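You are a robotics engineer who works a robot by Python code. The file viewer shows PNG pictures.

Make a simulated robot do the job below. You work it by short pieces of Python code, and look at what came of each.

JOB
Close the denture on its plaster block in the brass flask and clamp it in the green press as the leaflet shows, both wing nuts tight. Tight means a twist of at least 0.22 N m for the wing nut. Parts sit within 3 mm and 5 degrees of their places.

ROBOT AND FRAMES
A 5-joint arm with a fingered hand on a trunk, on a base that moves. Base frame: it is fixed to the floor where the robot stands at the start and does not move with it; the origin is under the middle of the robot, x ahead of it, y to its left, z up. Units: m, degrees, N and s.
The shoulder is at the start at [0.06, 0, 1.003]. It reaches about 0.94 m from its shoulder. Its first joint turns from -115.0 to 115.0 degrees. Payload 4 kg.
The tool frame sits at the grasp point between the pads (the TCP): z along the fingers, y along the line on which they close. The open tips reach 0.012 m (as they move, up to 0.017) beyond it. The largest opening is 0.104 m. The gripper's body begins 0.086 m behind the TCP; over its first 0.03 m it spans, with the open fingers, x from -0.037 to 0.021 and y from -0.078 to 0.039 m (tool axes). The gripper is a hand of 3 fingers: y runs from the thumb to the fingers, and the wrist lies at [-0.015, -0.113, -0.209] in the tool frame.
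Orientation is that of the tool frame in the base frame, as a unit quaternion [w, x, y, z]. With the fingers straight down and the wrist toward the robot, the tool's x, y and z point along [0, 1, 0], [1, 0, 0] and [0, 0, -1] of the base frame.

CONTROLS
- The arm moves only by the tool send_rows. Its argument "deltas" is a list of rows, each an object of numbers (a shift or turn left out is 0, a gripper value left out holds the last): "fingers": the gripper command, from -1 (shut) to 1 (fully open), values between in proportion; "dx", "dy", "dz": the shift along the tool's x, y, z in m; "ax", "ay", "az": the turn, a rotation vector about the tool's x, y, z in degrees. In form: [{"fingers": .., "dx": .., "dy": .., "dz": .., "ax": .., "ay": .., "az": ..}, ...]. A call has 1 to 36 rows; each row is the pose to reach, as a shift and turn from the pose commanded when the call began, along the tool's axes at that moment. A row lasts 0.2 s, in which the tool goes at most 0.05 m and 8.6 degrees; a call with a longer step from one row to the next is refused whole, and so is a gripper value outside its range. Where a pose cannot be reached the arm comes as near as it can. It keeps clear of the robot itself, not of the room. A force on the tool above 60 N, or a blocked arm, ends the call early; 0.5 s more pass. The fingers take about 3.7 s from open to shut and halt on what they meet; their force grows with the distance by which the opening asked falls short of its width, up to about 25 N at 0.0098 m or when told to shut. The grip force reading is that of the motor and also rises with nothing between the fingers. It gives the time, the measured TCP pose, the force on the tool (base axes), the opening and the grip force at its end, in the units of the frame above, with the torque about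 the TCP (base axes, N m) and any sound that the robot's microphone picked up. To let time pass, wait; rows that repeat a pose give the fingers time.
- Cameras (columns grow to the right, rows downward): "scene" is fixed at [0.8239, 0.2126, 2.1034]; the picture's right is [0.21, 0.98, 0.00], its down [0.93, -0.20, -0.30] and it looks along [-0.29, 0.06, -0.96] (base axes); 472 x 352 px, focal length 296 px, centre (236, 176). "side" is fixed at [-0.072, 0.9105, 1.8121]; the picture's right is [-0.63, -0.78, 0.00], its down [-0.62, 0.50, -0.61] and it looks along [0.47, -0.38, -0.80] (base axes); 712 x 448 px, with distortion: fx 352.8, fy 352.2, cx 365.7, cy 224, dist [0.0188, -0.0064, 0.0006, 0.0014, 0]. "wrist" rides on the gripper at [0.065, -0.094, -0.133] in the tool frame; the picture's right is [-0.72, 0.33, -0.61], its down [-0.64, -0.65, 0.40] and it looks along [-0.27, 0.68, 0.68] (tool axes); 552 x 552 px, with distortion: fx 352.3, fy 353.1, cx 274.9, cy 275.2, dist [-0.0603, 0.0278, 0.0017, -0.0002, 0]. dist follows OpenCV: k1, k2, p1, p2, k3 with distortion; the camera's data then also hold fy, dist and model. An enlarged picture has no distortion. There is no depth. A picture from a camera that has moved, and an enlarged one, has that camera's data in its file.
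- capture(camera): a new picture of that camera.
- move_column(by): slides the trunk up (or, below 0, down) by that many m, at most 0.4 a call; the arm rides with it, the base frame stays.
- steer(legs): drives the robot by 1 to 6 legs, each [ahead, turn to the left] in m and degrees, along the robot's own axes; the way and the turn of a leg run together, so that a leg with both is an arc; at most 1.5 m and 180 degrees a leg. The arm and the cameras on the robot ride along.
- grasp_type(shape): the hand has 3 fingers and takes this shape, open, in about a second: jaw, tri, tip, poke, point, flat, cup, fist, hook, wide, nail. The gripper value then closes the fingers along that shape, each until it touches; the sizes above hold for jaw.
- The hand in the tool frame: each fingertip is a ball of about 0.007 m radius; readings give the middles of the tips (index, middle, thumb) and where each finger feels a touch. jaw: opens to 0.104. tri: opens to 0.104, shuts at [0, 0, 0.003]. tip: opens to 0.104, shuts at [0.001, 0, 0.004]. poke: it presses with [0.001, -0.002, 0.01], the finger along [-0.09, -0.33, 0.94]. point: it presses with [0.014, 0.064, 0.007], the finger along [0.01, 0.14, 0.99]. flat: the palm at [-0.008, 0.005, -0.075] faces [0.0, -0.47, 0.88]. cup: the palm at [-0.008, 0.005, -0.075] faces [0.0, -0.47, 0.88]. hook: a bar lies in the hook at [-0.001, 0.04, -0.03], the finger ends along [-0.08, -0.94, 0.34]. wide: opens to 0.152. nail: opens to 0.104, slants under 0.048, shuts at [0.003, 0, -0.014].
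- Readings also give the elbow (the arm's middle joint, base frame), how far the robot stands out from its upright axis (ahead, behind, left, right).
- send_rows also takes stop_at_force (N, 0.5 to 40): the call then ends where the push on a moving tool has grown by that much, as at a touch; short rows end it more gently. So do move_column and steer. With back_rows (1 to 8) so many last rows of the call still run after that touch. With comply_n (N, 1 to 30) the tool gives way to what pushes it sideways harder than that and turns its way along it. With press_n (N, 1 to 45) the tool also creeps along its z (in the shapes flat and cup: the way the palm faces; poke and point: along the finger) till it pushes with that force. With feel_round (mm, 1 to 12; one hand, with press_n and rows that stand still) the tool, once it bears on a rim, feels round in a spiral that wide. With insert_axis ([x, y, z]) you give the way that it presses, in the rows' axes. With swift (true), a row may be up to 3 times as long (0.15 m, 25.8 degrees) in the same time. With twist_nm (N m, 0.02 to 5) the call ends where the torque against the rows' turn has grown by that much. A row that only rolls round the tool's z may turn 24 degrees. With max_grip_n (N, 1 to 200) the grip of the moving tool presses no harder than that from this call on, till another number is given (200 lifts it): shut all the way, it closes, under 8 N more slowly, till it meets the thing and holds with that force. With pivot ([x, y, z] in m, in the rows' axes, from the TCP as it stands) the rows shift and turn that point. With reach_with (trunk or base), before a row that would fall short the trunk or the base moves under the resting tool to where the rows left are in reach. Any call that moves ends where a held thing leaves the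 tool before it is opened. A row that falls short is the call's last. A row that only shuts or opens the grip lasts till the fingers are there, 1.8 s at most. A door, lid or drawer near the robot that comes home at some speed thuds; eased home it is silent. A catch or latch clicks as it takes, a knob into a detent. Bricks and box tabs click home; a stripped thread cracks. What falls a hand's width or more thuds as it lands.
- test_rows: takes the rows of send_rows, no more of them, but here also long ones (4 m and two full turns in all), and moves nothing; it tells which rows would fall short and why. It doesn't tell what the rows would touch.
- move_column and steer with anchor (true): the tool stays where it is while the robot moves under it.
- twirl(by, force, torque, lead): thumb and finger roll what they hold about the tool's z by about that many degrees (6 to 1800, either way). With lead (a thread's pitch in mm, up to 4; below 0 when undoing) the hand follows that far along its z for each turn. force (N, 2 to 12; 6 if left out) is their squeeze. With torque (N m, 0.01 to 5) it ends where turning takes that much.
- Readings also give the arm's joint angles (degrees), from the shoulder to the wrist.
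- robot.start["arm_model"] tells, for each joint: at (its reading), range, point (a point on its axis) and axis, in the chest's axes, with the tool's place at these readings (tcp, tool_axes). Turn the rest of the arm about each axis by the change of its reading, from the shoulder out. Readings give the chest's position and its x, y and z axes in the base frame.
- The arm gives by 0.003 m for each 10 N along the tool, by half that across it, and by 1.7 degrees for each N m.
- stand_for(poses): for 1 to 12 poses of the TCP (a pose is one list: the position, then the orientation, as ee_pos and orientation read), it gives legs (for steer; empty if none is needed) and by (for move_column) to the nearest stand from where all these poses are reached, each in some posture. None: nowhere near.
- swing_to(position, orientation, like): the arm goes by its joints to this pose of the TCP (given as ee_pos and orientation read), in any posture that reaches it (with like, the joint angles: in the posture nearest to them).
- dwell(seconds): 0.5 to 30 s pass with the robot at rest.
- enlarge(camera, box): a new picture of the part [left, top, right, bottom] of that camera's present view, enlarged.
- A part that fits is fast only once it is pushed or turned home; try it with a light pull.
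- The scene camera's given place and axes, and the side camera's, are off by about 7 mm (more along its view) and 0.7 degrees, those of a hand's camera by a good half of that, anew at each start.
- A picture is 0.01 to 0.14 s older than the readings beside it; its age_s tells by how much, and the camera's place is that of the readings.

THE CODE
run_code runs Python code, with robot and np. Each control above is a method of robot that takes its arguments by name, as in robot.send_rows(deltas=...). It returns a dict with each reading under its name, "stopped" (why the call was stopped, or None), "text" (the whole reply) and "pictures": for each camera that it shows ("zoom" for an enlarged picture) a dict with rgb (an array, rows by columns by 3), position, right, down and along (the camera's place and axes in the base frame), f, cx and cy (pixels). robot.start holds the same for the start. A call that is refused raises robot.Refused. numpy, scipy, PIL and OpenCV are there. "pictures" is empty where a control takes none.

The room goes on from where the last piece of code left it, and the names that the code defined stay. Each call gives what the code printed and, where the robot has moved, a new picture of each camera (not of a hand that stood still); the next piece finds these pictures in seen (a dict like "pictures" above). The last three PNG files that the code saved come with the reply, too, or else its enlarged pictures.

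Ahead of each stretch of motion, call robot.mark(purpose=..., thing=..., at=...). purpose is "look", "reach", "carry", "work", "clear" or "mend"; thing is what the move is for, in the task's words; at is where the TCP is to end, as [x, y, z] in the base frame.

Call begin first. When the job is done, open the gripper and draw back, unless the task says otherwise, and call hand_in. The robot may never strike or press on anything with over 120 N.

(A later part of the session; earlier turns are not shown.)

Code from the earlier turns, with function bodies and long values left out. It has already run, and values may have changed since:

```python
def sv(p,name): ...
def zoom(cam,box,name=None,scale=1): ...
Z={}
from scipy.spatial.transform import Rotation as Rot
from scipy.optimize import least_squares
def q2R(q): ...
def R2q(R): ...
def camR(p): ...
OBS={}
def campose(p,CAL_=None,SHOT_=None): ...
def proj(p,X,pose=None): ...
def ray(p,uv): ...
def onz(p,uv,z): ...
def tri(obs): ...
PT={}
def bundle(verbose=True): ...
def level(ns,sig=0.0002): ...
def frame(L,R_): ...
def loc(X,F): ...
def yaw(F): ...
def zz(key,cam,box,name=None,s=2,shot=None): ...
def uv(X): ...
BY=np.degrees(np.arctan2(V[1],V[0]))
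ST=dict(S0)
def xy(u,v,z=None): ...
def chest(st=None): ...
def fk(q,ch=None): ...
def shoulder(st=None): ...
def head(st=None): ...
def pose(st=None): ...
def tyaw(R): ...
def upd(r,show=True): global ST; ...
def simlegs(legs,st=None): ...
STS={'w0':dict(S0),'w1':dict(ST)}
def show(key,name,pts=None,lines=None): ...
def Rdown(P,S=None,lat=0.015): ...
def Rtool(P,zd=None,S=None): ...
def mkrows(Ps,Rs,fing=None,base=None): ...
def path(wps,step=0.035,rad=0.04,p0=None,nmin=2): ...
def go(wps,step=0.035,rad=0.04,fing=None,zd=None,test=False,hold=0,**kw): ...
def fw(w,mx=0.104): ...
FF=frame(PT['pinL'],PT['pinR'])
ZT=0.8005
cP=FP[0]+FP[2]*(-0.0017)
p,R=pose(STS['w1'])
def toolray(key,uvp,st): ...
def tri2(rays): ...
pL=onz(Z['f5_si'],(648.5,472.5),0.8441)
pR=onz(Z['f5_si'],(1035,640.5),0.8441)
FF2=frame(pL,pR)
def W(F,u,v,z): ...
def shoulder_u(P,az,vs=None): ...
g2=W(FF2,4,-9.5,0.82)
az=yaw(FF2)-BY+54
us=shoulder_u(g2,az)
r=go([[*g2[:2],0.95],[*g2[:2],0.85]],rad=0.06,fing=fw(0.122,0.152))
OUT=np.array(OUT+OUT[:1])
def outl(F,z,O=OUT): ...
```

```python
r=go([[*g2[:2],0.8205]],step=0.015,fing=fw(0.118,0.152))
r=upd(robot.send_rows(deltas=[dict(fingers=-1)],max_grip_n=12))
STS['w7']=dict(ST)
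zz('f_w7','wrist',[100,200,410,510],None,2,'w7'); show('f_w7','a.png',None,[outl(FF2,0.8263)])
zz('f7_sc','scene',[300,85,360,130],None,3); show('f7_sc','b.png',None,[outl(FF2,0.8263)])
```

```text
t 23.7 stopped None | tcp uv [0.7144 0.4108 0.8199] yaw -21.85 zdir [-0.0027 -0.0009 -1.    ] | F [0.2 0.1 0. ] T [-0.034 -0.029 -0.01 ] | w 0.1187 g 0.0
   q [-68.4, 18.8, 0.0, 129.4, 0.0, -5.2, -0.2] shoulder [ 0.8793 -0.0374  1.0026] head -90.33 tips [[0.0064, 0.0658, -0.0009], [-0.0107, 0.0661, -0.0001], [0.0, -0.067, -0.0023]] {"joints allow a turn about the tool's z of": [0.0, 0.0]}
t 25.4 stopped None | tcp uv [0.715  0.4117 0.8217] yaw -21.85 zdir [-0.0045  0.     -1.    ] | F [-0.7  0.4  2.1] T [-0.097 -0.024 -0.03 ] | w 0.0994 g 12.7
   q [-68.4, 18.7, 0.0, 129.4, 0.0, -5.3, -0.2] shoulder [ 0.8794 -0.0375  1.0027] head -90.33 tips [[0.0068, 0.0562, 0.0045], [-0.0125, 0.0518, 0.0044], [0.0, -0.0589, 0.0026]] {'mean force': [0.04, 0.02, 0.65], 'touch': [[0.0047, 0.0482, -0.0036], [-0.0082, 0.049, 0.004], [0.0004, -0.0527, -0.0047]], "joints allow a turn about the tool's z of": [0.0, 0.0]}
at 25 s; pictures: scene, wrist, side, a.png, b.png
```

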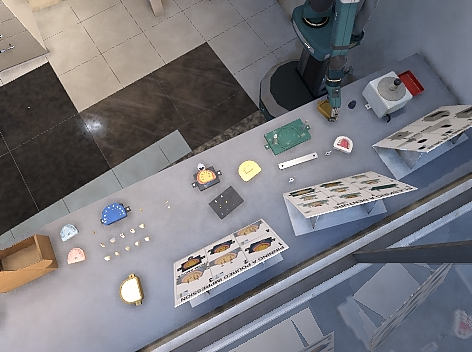

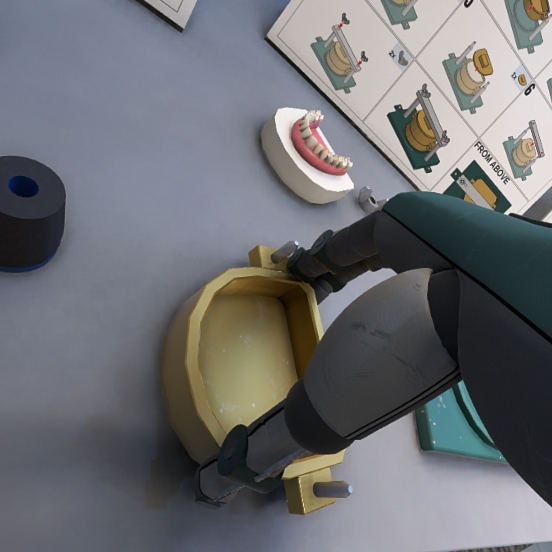

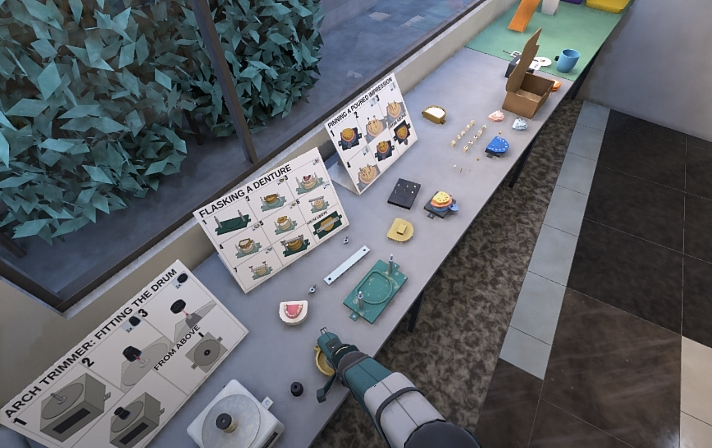

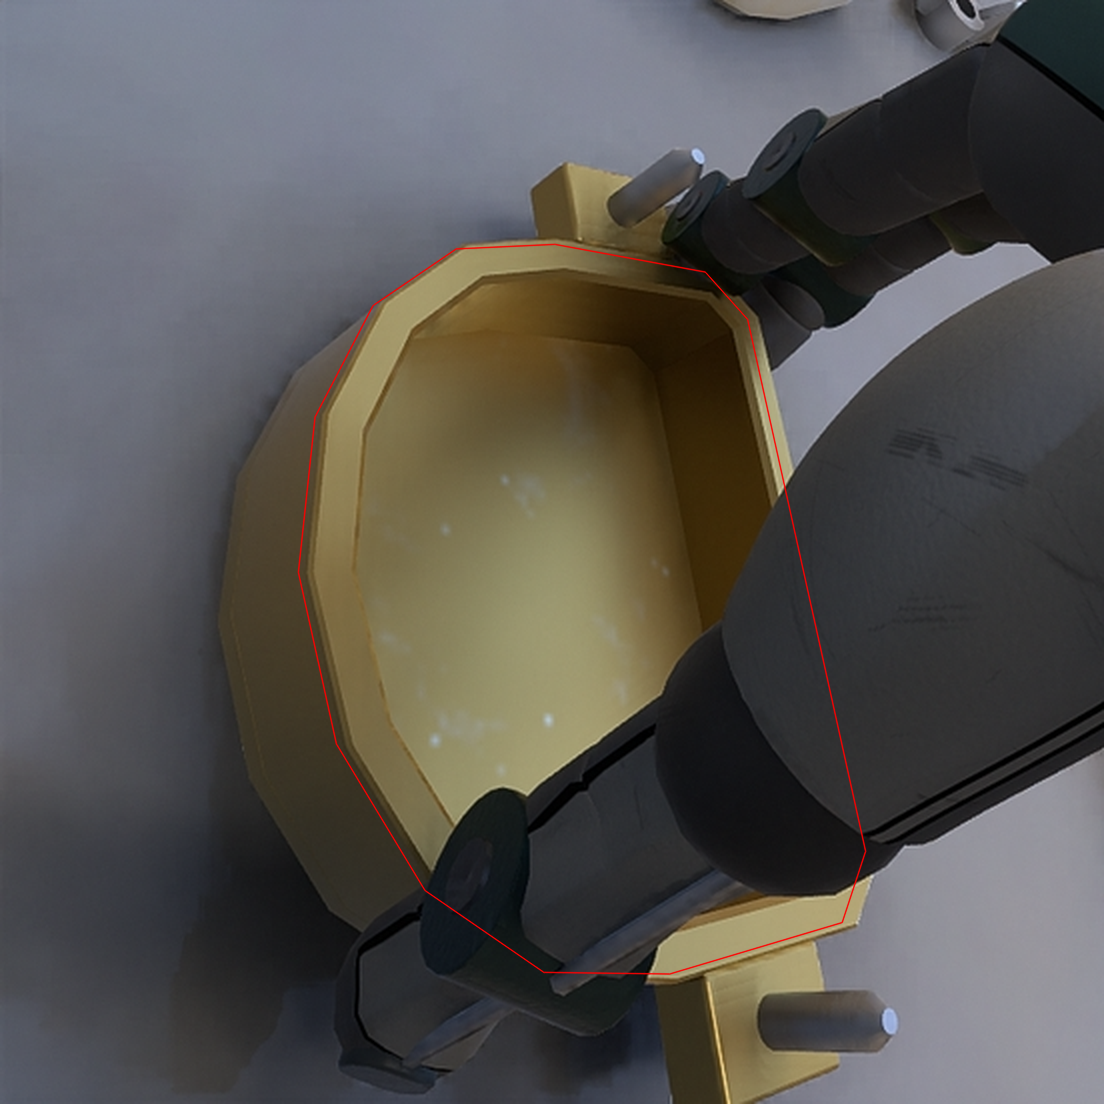

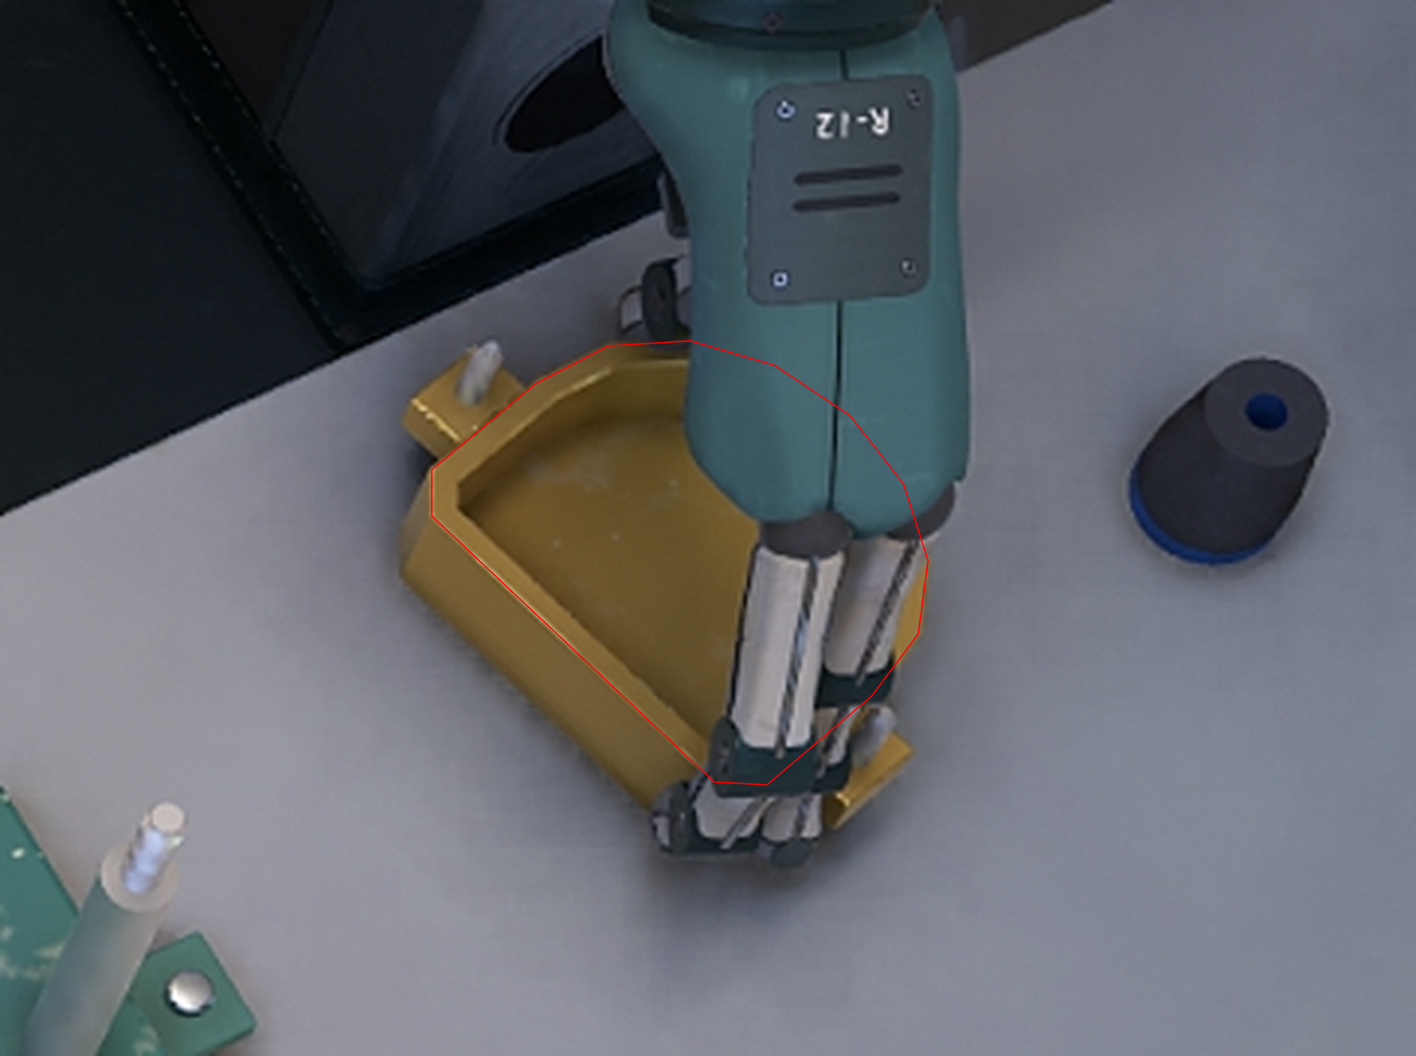

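```python
r=upd(robot.send_rows(deltas=[dict(dz=-d) for d in [0.001,0.003,0.005,0.006,0.006,0.006]]))
STS['w8']=dict(ST)
zz('f_w8','wrist',[100,200,410,510],'a.png',2,'w8')
zz('f8_sc','scene',[300,85,360,130],None,3); show('f8_sc','b.png',None,[outl(FF2,0.8263)])
```

```text
t 26.7 stopped None | tcp uv [0.715  0.411  0.8241] yaw -21.85 zdir [-0.0018 -0.0036 -1.    ] | F [-0.8 -0.  -5.1] T [-0.036 -0.019  0.   ] | w 0.0993 g 12.4
   q [-68.3, 18.3, 0.0, 129.3, 0.0, -4.5, -0.2] shoulder [ 0.8793 -0.0371  1.0026] head -90.33 tips [[0.0066, 0.0543, 0.0043], [-0.0118, 0.0509, 0.0038], [0.0, -0.0589, 0.0026]] {'mean force': [0.16, -0.29, -5.16], 'touch': [[0.0058, 0.0486, -0.0019], [-0.0076, 0.0472, 0.004], [-0.0006, -0.0533, -0.0005]], "joints allow a turn about the tool's z of": [0.0, 0.0]}
at 27 s; pictures: scene, wrist, side, a.png, b.png
```

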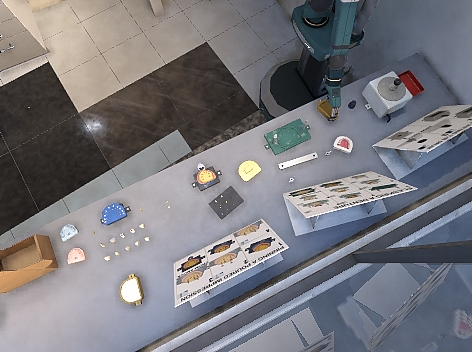

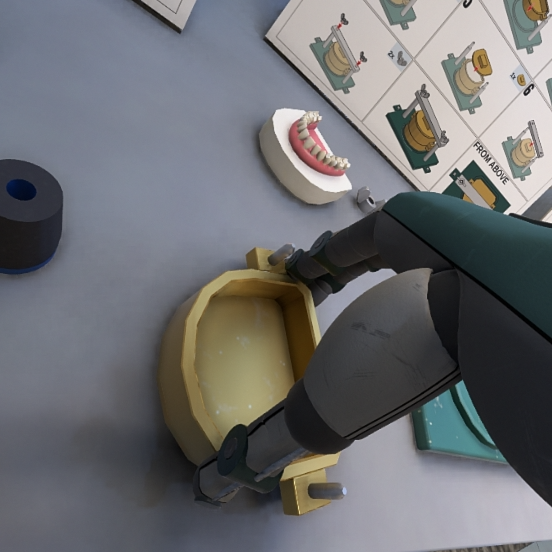

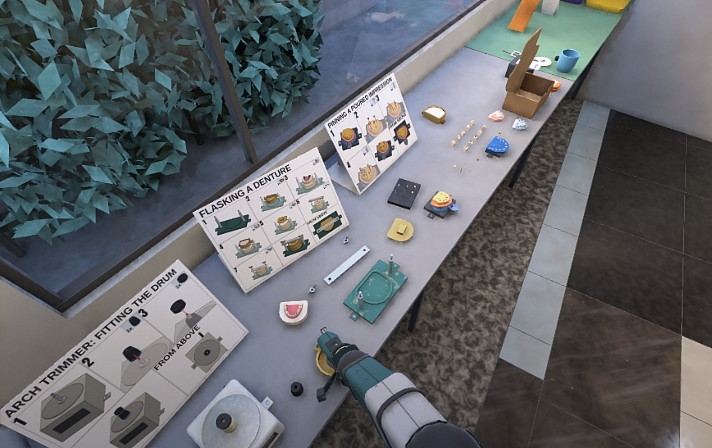

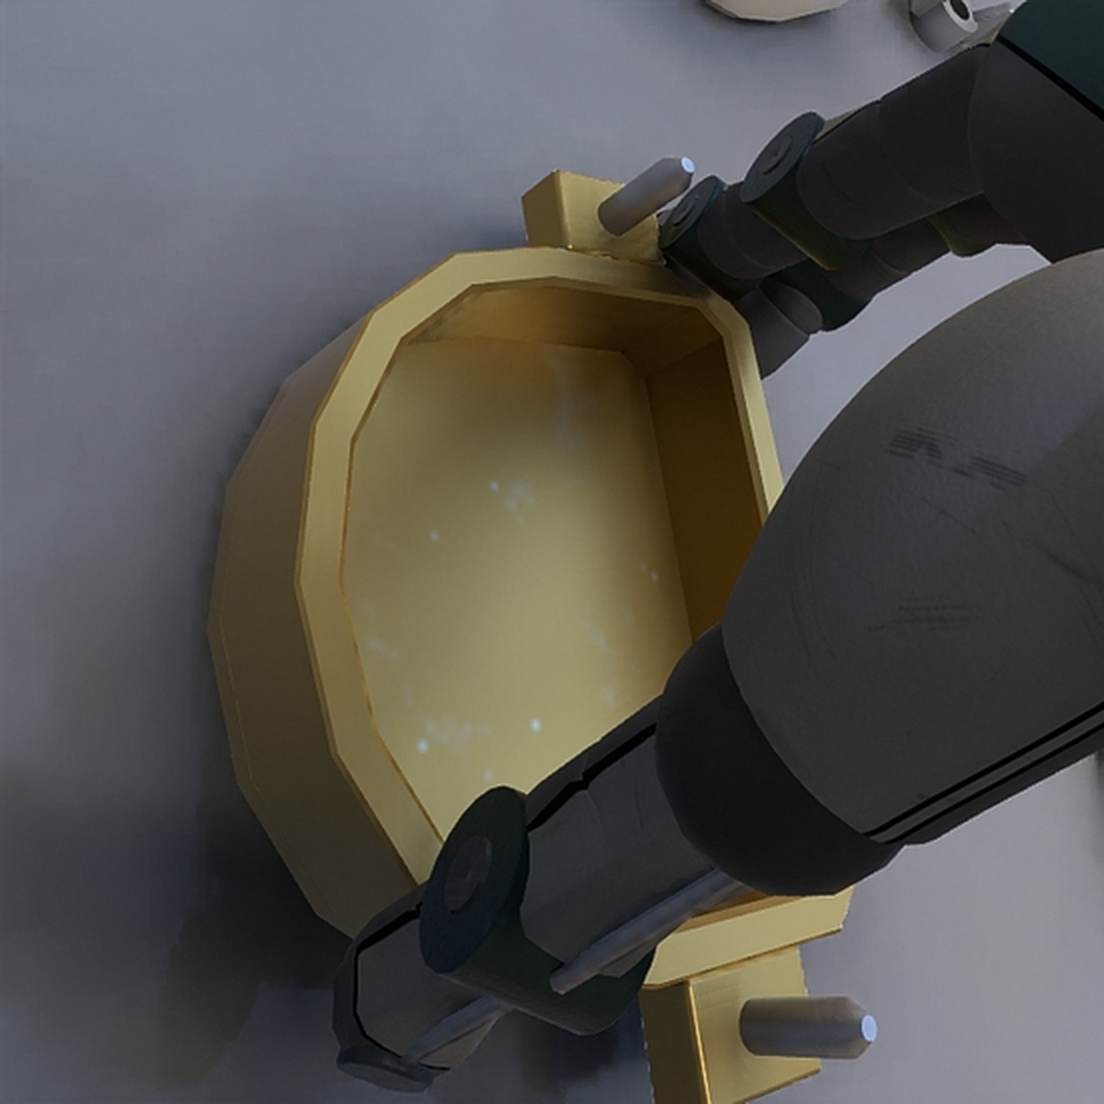

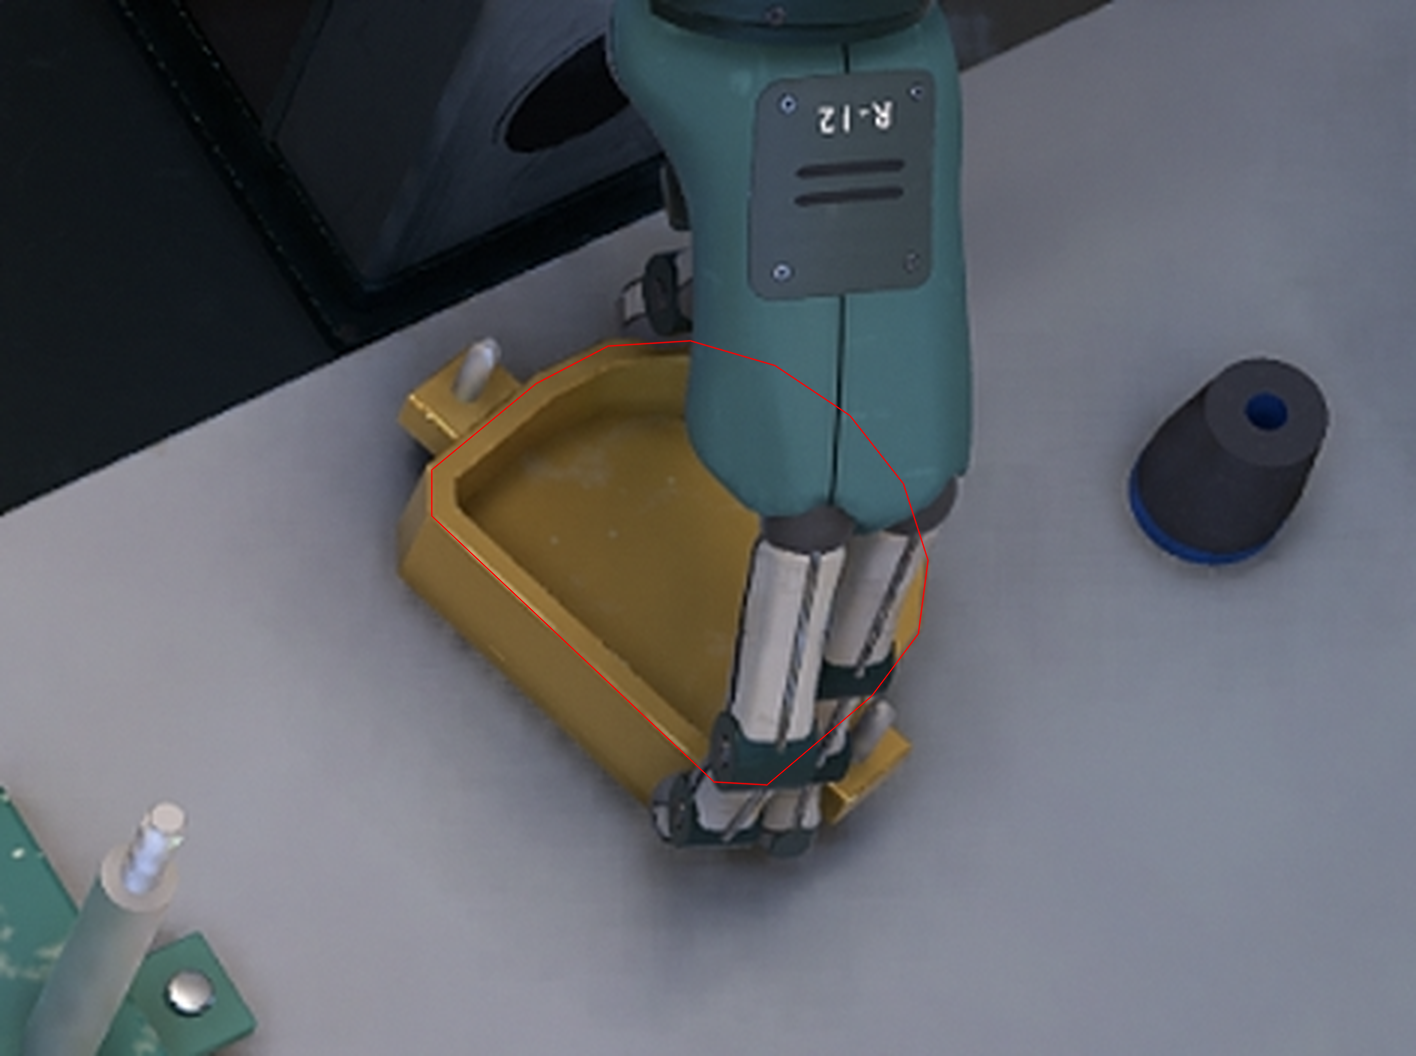

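```python
def blob(p,uv0,rad=25,fn=lambda a:a[...,2]):
    s=p['s']; a=fn(p['rgb'].astype(float)); x,y=int(uv0[0]/s),int(uv0[1]/s); r_=int(rad/s)
    y0,x0=max(y-r_,0),max(x-r_,0); w=a[y0:y+r_+1,x0:x+r_+1]; m=np.clip(w-(w.max()*0.75+np.median(w)*0.25),0,None)
    yy,xx=np.indices(w.shape); return np.array([(xx*m).sum()/m.sum()+x0+.5,(yy*m).sum()/m.sum()+y0+.5])*s
def pins(k,a=(687,166),b=(868,1029)): print(k,blob(Z[k],a,40).round(1),blob(Z[k],b,50).round(1))
r=upd(robot.send_rows(deltas=[dict(dz=-d,fingers=-1) for d in [0,0,0.001,0.003,0.004,0.004,0.004]],max_grip_n=20))
zz('f_w9','wrist',[100,200,410,510],None,2,'w9')
r=upd(robot.dwell(seconds=2))
zz('f_w10','wrist',[100,200,410,510],'a.png',2,'w10'); STS['w10']=dict(ST)
for k in ['f_w7','f_w8','f_w9','f_w10']: pins(k)
zz('f10_sc','scene',[300,85,360,130],None,3); show('f10_sc','b.png',None,[outl(FF2,0.8263)])
```

```text
t 28.2 stopped None | tcp uv [0.7145 0.4113 0.828 ] yaw -21.85 zdir [-0.0027 -0.0009 -1.    ] | F [ 0.  -0.1 -6.7] T [-0.032  0.044 -0.02 ] | w 0.0943 g 19.6
   q [-68.3, 17.7, 0.0, 129.3, 0.0, -4.1, -0.2] shoulder [ 0.8791 -0.0371  1.0026] head -90.33 tips [[0.0072, 0.0539, 0.0037], [-0.0125, 0.0504, 0.0041], [0.0001, -0.0577, 0.0022]] {'mean force': [-0.03, -0.31, -6.91], 'touch': [[0.0046, 0.0485, -0.0012], [-0.0086, 0.0487, 0.0036], [-0.0002, -0.0534, -0.0003]], "joints allow a turn about the tool's z of": [0.0, 0.0]}
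t 30.2 stopped None | tcp uv [0.7145 0.4112 0.8279] yaw -21.85 zdir [-0.0027 -0.0009 -1.    ] | F [ 0.6  0.2 -7.3] T [-0.066  0.014  0.   ] | w 0.0943 g 20.1
   q [-68.3, 17.7, 0.0, 129.3, 0.0, -4.1, -0.2] shoulder [ 0.8791 -0.0371  1.0026] head -90.33 tips [[0.0058, 0.0553, 0.0039], [-0.0125, 0.0504, 0.0041], [0.0001, -0.0577, 0.0022]] {'mean force': [0.28, -0.03, -6.51], 'touch': [[0.0048, 0.0494, -0.0008], [-0.0078, 0.0481, 0.0034], [0.0002, -0.0522, -0.0006]]}
f_w7 [698.  155.7] [ 889.7 1020.9]
f_w8 [686.8 164.3] [ 869.7 1028.9]
f_w9 [691.8 169. ] [ 859.9 1030.8]
f_w10 [695.3 169.9] [ 855.3 1034.3]
at 30 s; pictures: scene, wrist, side, a.png, b.png
```

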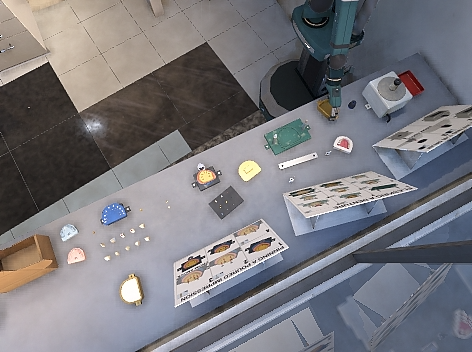

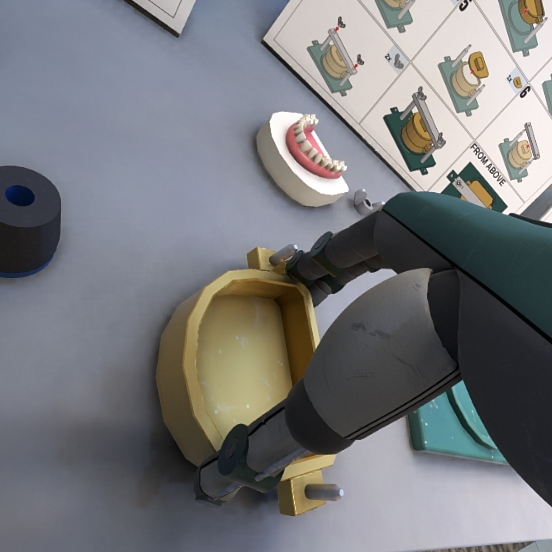

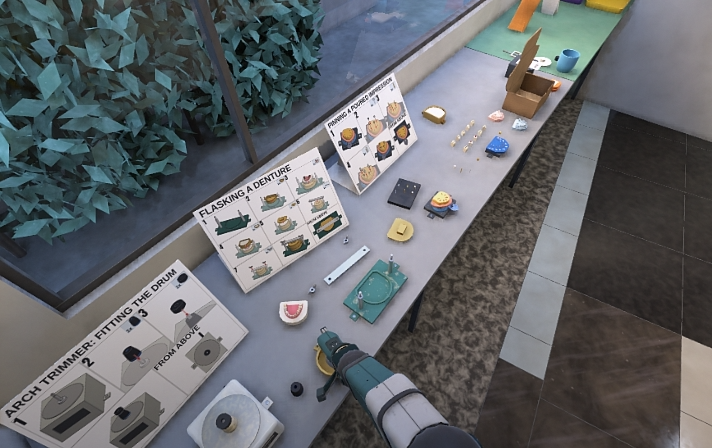

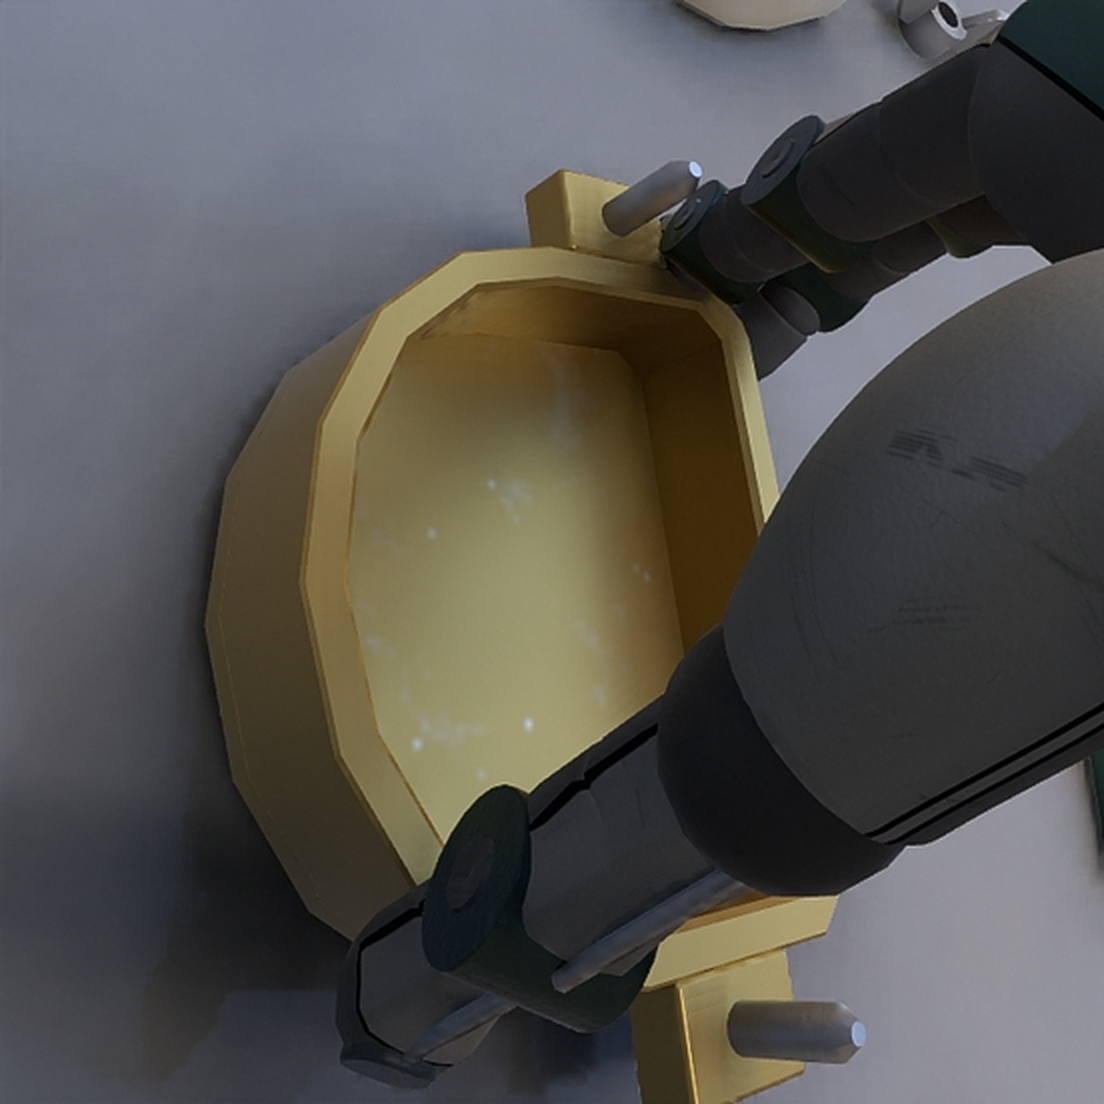

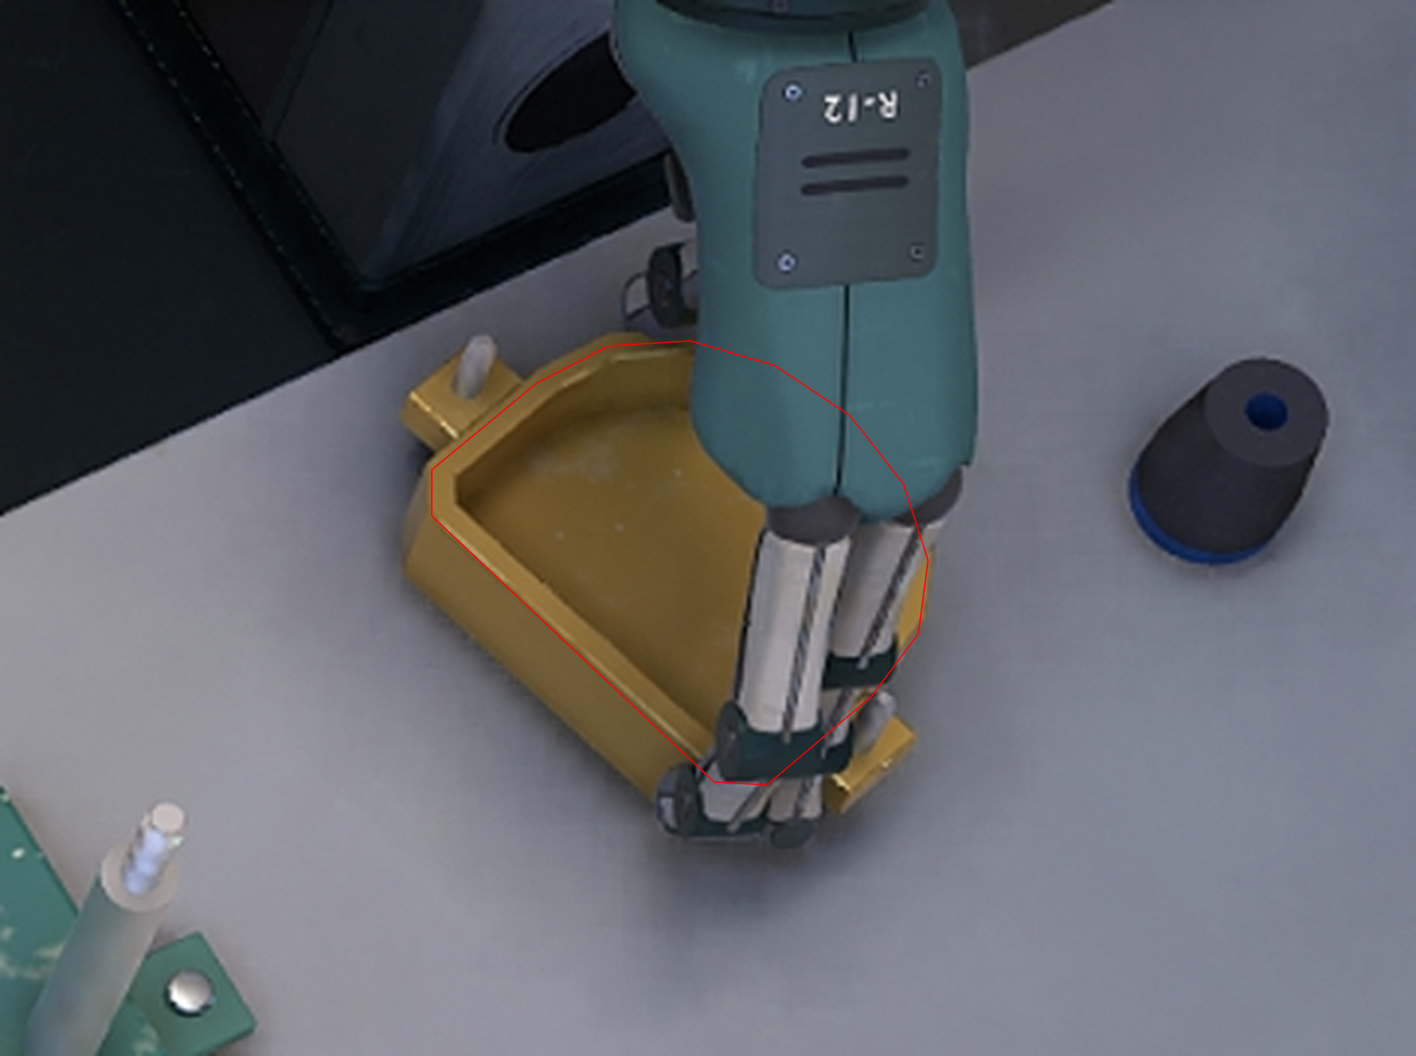

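```python
sp_si=dict(s1=(892,750),s2=(948,754),s3=(1039,672),s4=(978,628),s5=(964,578),s6=(838,627))
sp_w3=dict(s1=(542,550),s2=(544,616),s3=(637,709),s4=(670,631),s5=(711,608),s6=(651,485))
OBS['fl_si'].update({k:tuple(blob(Z['fl_si'],v,6)-.5) for k,v in sp_si.items()}); OBS['f_w3'].update({k:tuple(blob(Z['f_w3'],v,6)-.5) for k,v in sp_w3.items()})
bundle(False)
FF=frame(PT['pinL'],PT['pinR']); FP=frame(PT['studL'],PT['studR'])
# object frame: x = toward flat back (v), y = left (u), z up, origin between the pins on the bottom
def objT(F,z): return np.array([*F[0],z]),np.array([[*F[2],0],[*F[1],0],[0,0,1]]).T
o,Ro=objT(FF,ZT); MF={n:Ro.T@(PT[n]-o) for n in ['pinL','pinR',*sp_si]}; print(MF)
def pnp(obs,M,T0):
    def un(x): return T0[0]+x[:3],Rot.from_rotvec(x[3:]).as_matrix()@T0[1]
    def res(x):
        t,R=un(x); return np.concatenate([(proj(Z[k],t+R@M[n])[0]-np.array(q)) for k,o in obs.items() for n,q in o.items()])
    s=least_squares(res,np.zeros(6),x_scale=0.001,loss='soft_l1'); return un(s.x),np.sqrt((s.fun**2).mean())
def desc(T): return 'uv %s yaw %.2f tilt(u,v) %s'%(uv(T[0]),np.degrees(np.arctan2(T[1][1,0],T[1][0,0]))-BY,np.degrees(uv(T[1][:,2])[:2]).round(2))
def intool(T,st=None):
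    p,R=pose(st); return R.T@(T[0]-p),R.T@T[1]
def inworld(G,st=None):
    p,R=pose(st); return p+R@G[0],R@G[1]
STS['w9']=STS['w10']
g={'f_w7':dict(s1=(504,480),s2=(445,529),s3=(434,740),s4=(548,719),s6=(665,572)),'f_w8':dict(s1=(494,486),s2=(434,535),s3=(422,745),s4=(536,724),s6=(654,577)),'f_w9':dict(s1=(491,485),s2=(432,534),s3=(418,744),s4=(530,724),s6=(649,577)),'f_w10':dict(s1=(491,484),s2=(432,533),s3=(417,744),s4=(528,724),s6=(647,577))}
for k,o in g.items():
    ob={n:blob(Z[k],q,8) for n,q in o.items()}; ob['pinL']=blob(Z[k],(690,165),40); ob['pinR']=blob(Z[k],(868,1029),50)
    T,e=pnp({k:ob},MF,objT(FF2,ZT)); G=intool(T,STS[k[2:]])
    print(k,'%.2f'%e,desc(T)); print('   rim at fingers / thumb (tool)',(G[0]+G[1]@np.array([.0218,.0438,.026]))*1000,(G[0]+G[1]@np.array([-.0393,-.037,.026]))*1000)
```

```text
{'pinL': array([-0.    ,  0.055 ,  0.0439]), 'pinR': array([-0.    , -0.055 ,  0.0438]), 's1': array([-0.0139,  0.0182,  0.0056]), 's2': array([-0.0251,  0.0108,  0.0055]), 's3': array([-0.03  , -0.0167,  0.0051]), 's4': array([-0.012 , -0.0158,  0.0054]), 's5': array([-0.0017, -0.0229,  0.0053]), 's6': array([0.0146, 0.0039, 0.0051])}
f_w7 1.42 uv [0.7041 0.4084 0.8018] yaw -75.50 tilt(u,v) [0.05 0.52]
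   rim at fingers / thumb (tool) [-2.8723 49.3865 -5.5682] [ -1.5458 -51.9008  -6.5598]
f_w8 1.13 uv [0.7049 0.4079 0.801 ] yaw -75.47 tilt(u,v) [-0.29  0.13]
   rim at fingers / thumb (tool) [-2.2024 49.1695 -2.8194] [ -0.9297 -52.1232  -2.9693]
f_w9 1.53 uv [0.705  0.4075 0.8034] yaw -75.19 tilt(u,v) [-1.31 -0.76]
   rim at fingers / thumb (tool) [-2.1973 48.165  -1.8924] [ -1.3914 -53.132   -1.5513]
f_w10 1.36 uv [0.7054 0.4075 0.8033] yaw -75.46 tilt(u,v) [-2.14 -1.13]
   rim at fingers / thumb (tool) [-2.4548 48.0804 -1.907 ] [ -1.1545 -53.2114  -1.5429]
at 30 s; pictures: none, as the robot has not moved
```

```python
NS=[11]
def shot():
    n='w%d'%NS[0]; NS[0]+=1; STS[n]=dict(ST); return n
GF=G
def trackF(name=None):
    global GF
    s=shot(); k='f_'+s; zz(k,'wrist',[100,200,410,510],name,2,s); T=inworld(GF); ob={}
    for n in ['pinL','pinR']: ob[n]=blob(Z[k],proj(Z[k],T[0]+T[1]@MF[n])[0],40)
    for n in ['s1','s2','s3','s4']: ob[n]=blob(Z[k],proj(Z[k],T[0]+T[1]@MF[n])[0],16)
    T,e=pnp({k:ob},MF,T); GF=G=intool(T)
    print(k,'%.2f'%e,desc(T)); print('   rim at fingers / thumb (tool)',(G[0]+G[1]@np.array([.0218,.0438,.026]))*1000,(G[0]+G[1]@np.array([-.0393,-.037,.026]))*1000)
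    return T
robot.mark(purpose='carry',thing='lower half of the brass flask',at=[*cP,0.838])
r=upd(robot.send_rows(deltas=[dict(dz=-d,fingers=-1) for d in [0,0.002,0.005,0.009,0.013,0.016,0.018]],max_grip_n=200))
T=trackF('a.png')
r=upd(robot.dwell(seconds=2))
T=trackF('b.png')
```

```text
t 31.4 stopped stopped in row 5: the held thing left the tool; the commanded pose is now the measured one | tcp uv [0.714  0.4113 0.8408] yaw -21.85 zdir [-0.0027 -0.0009 -1.    ] | F [0.2 0.6 0.2] T [-0.019 -0.005 -0.01 ] | w 0.0266 g 20.5
   q [-68.3, 15.9, 0.0, 129.0, 0.0, -1.8, -0.2] shoulder [ 0.8794 -0.0375  1.0026] head -90.33 tips [[0.0051, 0.0142, 0.0027], [-0.0107, 0.0222, 0.0033], [0.0017, -0.0062, -0.0012]] {"joints allow a turn about the tool's z of": [0.0, 0.0], 'stopped in row 5': 'the held thing left the tool; the commanded pose is now the measured one'}
f_w11 10.98 uv [0.71   0.4035 0.8133] yaw -76.26 tilt(u,v) [-19.53   6.5 ]
   rim at fingers / thumb (tool) [-4.4714 47.4309 12.2376] [ -5.8329 -50.9484 -11.8767]
t 34.1 stopped None | tcp uv [0.7141 0.4115 0.8406] yaw -21.85 zdir [-0.0027 -0.0009 -1.    ] | F [-0.1  0.1 -0.3] T [ 0.015 -0.017  0.01 ] | w 0.0 g 3.5
   q [-68.3, 15.9, 0.0, 129.0, 0.0, -1.8, -0.2] shoulder [ 0.8793 -0.0374  1.0026] head -90.33 tips [[0.0065, 0.0051, 0.0045], [-0.0117, 0.0022, 0.0038], [-0.0012, -0.0019, 0.0006]] {'mean force': [-0.01, -0.09, -0.09]}
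f_w12 9.29 uv [0.7106 0.4001 0.8149] yaw -80.59 tilt(u,v) [-22.75   9.26]
   rim at fingers / thumb (tool) [-8.2986 45.1227 15.1865] [ -5.4711 -50.7405 -17.4342]
at 34 s; pictures: scene, wrist, side, a.png, b.png
```

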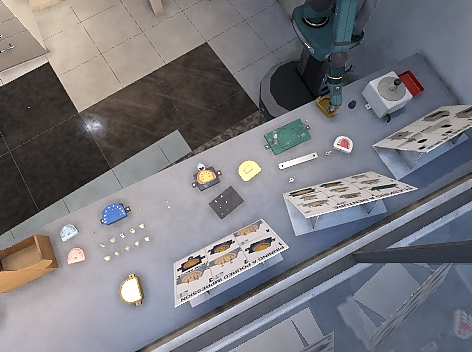

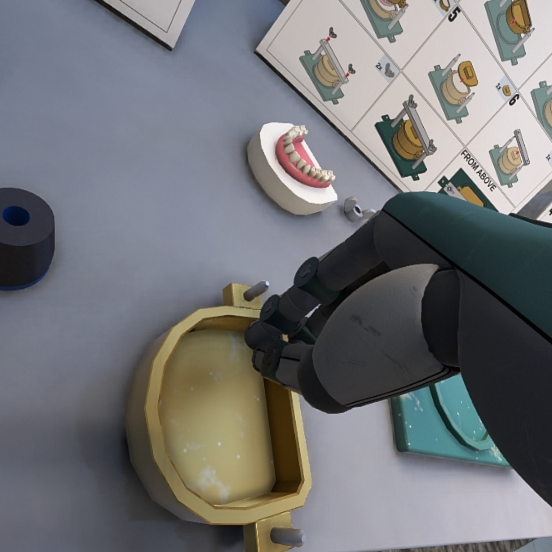

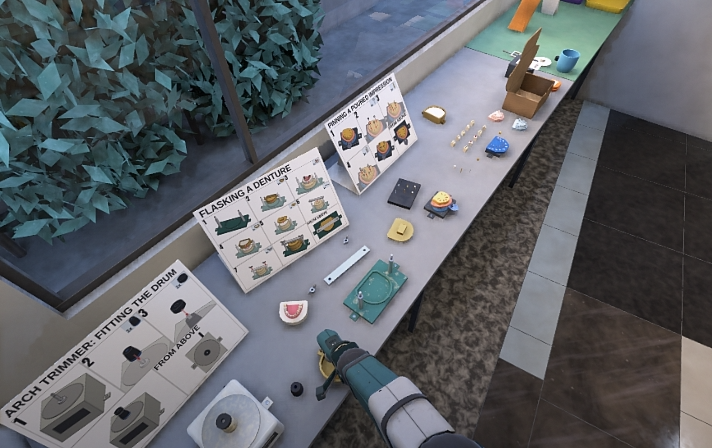

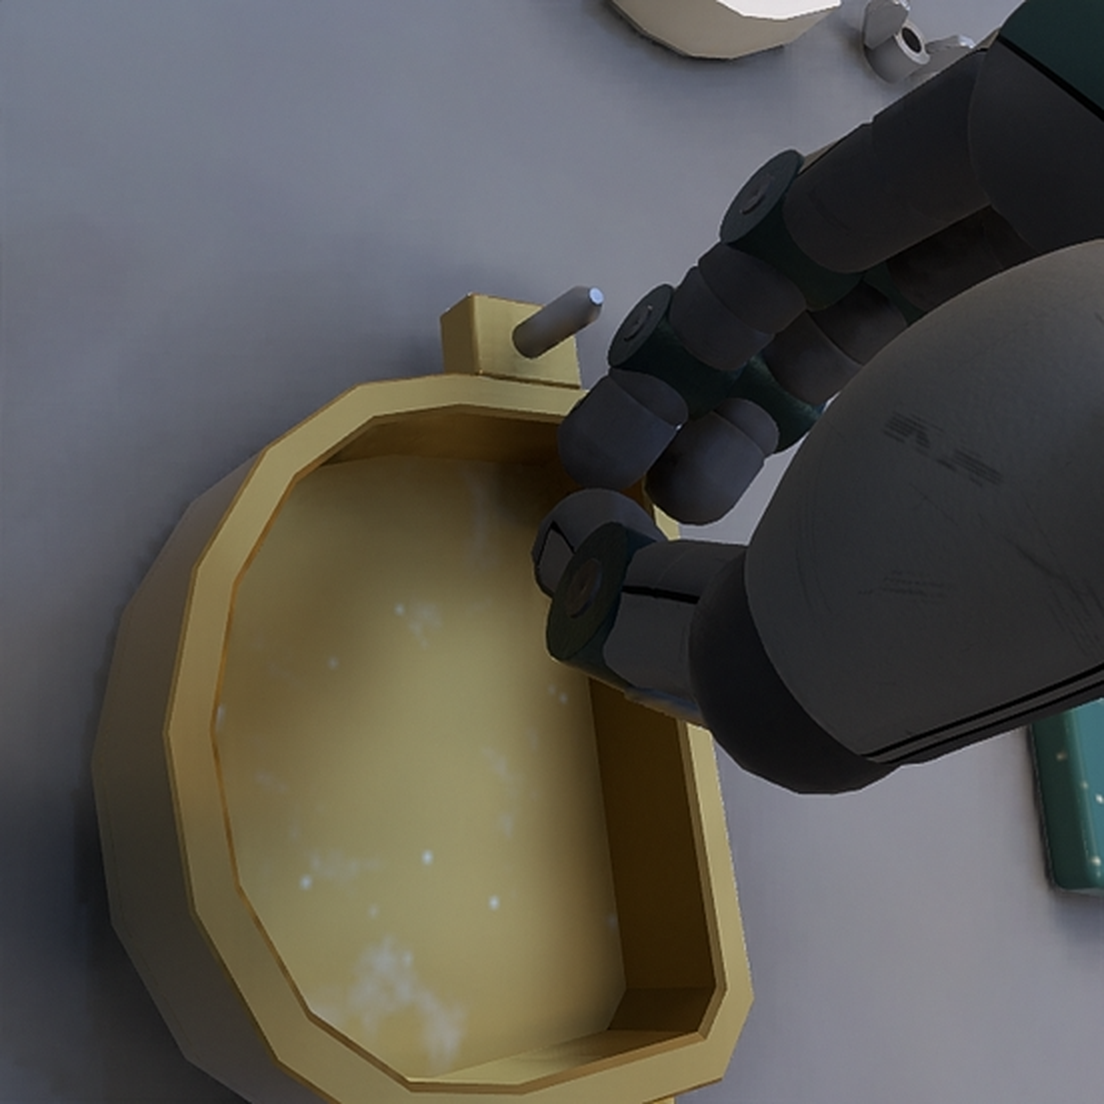

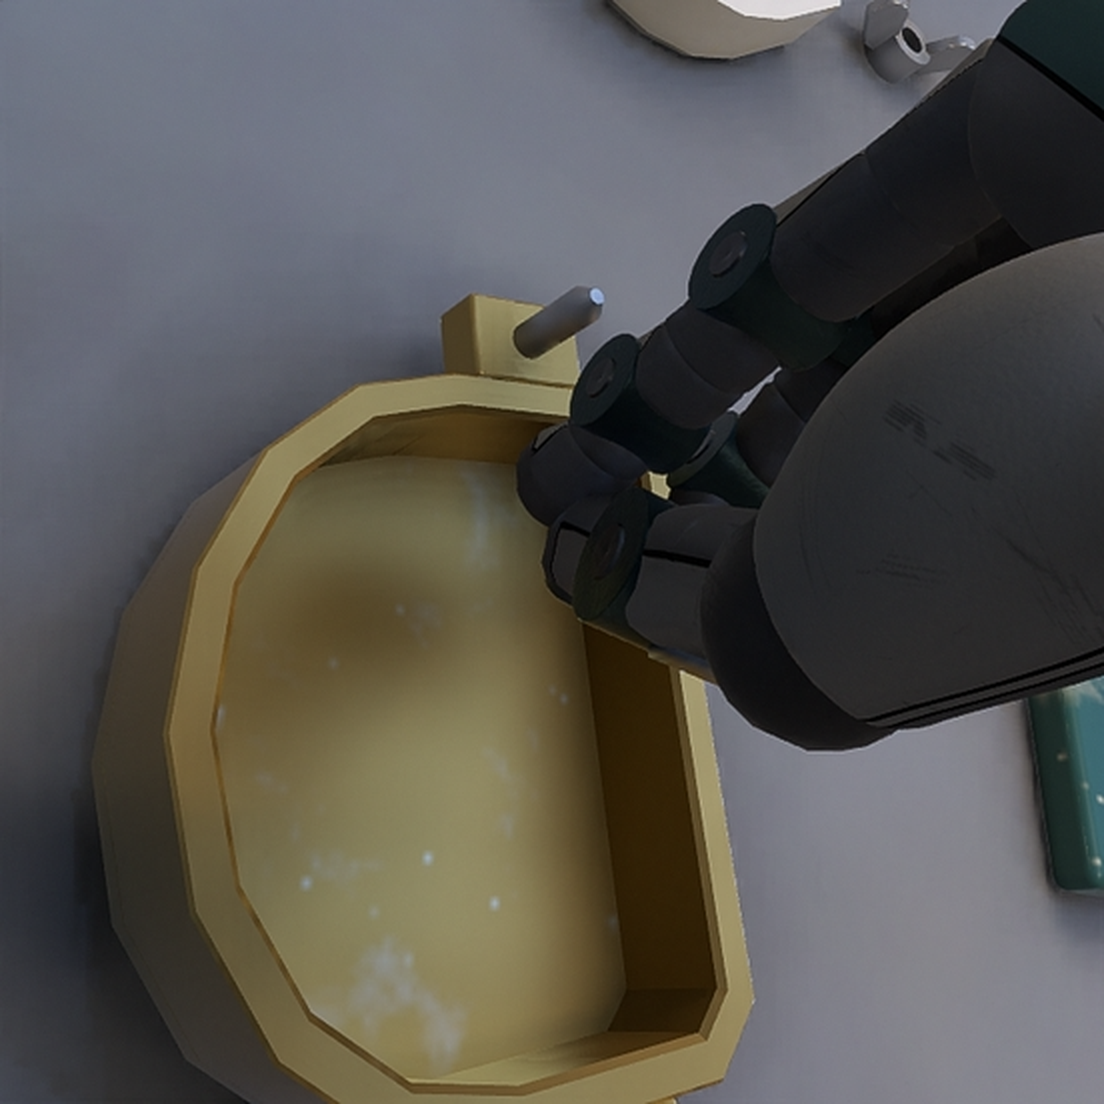

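```python
k='f_w12'
ob={n:blob(Z[k],q,8) for n,q in dict(s1=(400,609),s2=(333,663),s3=(306,882),s4=(427,858),s5=(494,903)).items()}; ob['pinL']=blob(Z[k],(596,297),30)
zz('f12_sc','scene',[300,85,360,130],None,3)
T,e=pnp({k:ob},MF,objT(FF2,ZT)); print(e,desc(T))
def outT(T,z,O=OUT): return T[0]+np.array([[b/1000,a/1000,z] for a,b in O])@T[1].T
show('f12_sc','a.png',{n:T[0]+T[1]@MF[n] for n in MF},[outT(T,0.026)])
for key,q in [('f_w3',(672,797)),('f_w4',(497,843)),('f_w7',(468,875)),('f_w10',(470,868)),('f_w5',(562,668))]:
    t,d=toolray(key,q,STS[key[2:]]); h=t+d*(0.0105-t[0])/d[0]; tip=np.array(STS[key[2:]]['fingertips'][2]); print(key,h,tip,np.degrees(np.arctan2(h[1]-tip[1],tip[2]-h[2])))
for key,q,q2 in [('f_w4',(707,190),(815,122)),('f_w7',(690,204),(781,156)),('f_w10',(688,213),(778,160)),('f_w5',(718,164),(826,85))]:
    t,d=toolray(key,q,STS[key[2:]]); h=t+d*(0.0125-t[0])/d[0]; t,d=toolray(key,q2,STS[key[2:]]); h2=t+d*(0.0153-t[0])/d[0]; tip=np.array(STS[key[2:]]['fingertips'][0]); print(key,h2,h,tip,np.degrees(np.arctan2(tip[1]-h2[1],tip[2]-h2[2])))
TF=T
```

```text
0.8611899469622177 uv [0.7087 0.3906 0.8009] yaw -77.42 tilt(u,v) [-0.63  0.48]
pinL [844. 642.]; pinR [465. 267.]; s1 [711. 568.]; s2 [724. 513.]; s3 [649. 409.]; s4 [590. 461.]; s5 [530. 465.]; s6 [563. 600.]; 
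f_w3 [ 0.0105 -0.0524 -0.0211] [ 0.0002 -0.0588  0.0016] 15.813998951185223
f_w4 [ 0.0105 -0.0509 -0.0231] [-0.0008 -0.0476  0.0044] -6.745526258633475
f_w7 [ 0.0105 -0.0545 -0.0231] [ 0.     -0.0589  0.0026] 9.716481324453772
f_w10 [ 0.0105 -0.054  -0.0207] [ 0.0001 -0.0577  0.0022] 9.226084184769066
f_w5 [ 0.0105 -0.0327 -0.0188] [ 0.0007 -0.0193  0.0029] -31.705529368568147
f_w4 [ 0.0153  0.0338 -0.0373] [ 0.0125  0.042  -0.0104] [0.0065 0.0469 0.0061] 16.811889382989516
f_w7 [ 0.0153  0.0428 -0.0366] [ 0.0125  0.0553 -0.0085] [0.0068 0.0562 0.0045] 18.126864912400446
f_w10 [ 0.0153  0.0434 -0.0337] [ 0.0125  0.0537 -0.0064] [0.0058 0.0553 0.0039] 17.605948843974446
f_w5 [ 0.0153  0.046  -0.0332] [ 0.0125  0.0517 -0.0062] [0.0063 0.0451 0.0058] -1.357453286972323
at 34 s; pictures: a.png
```

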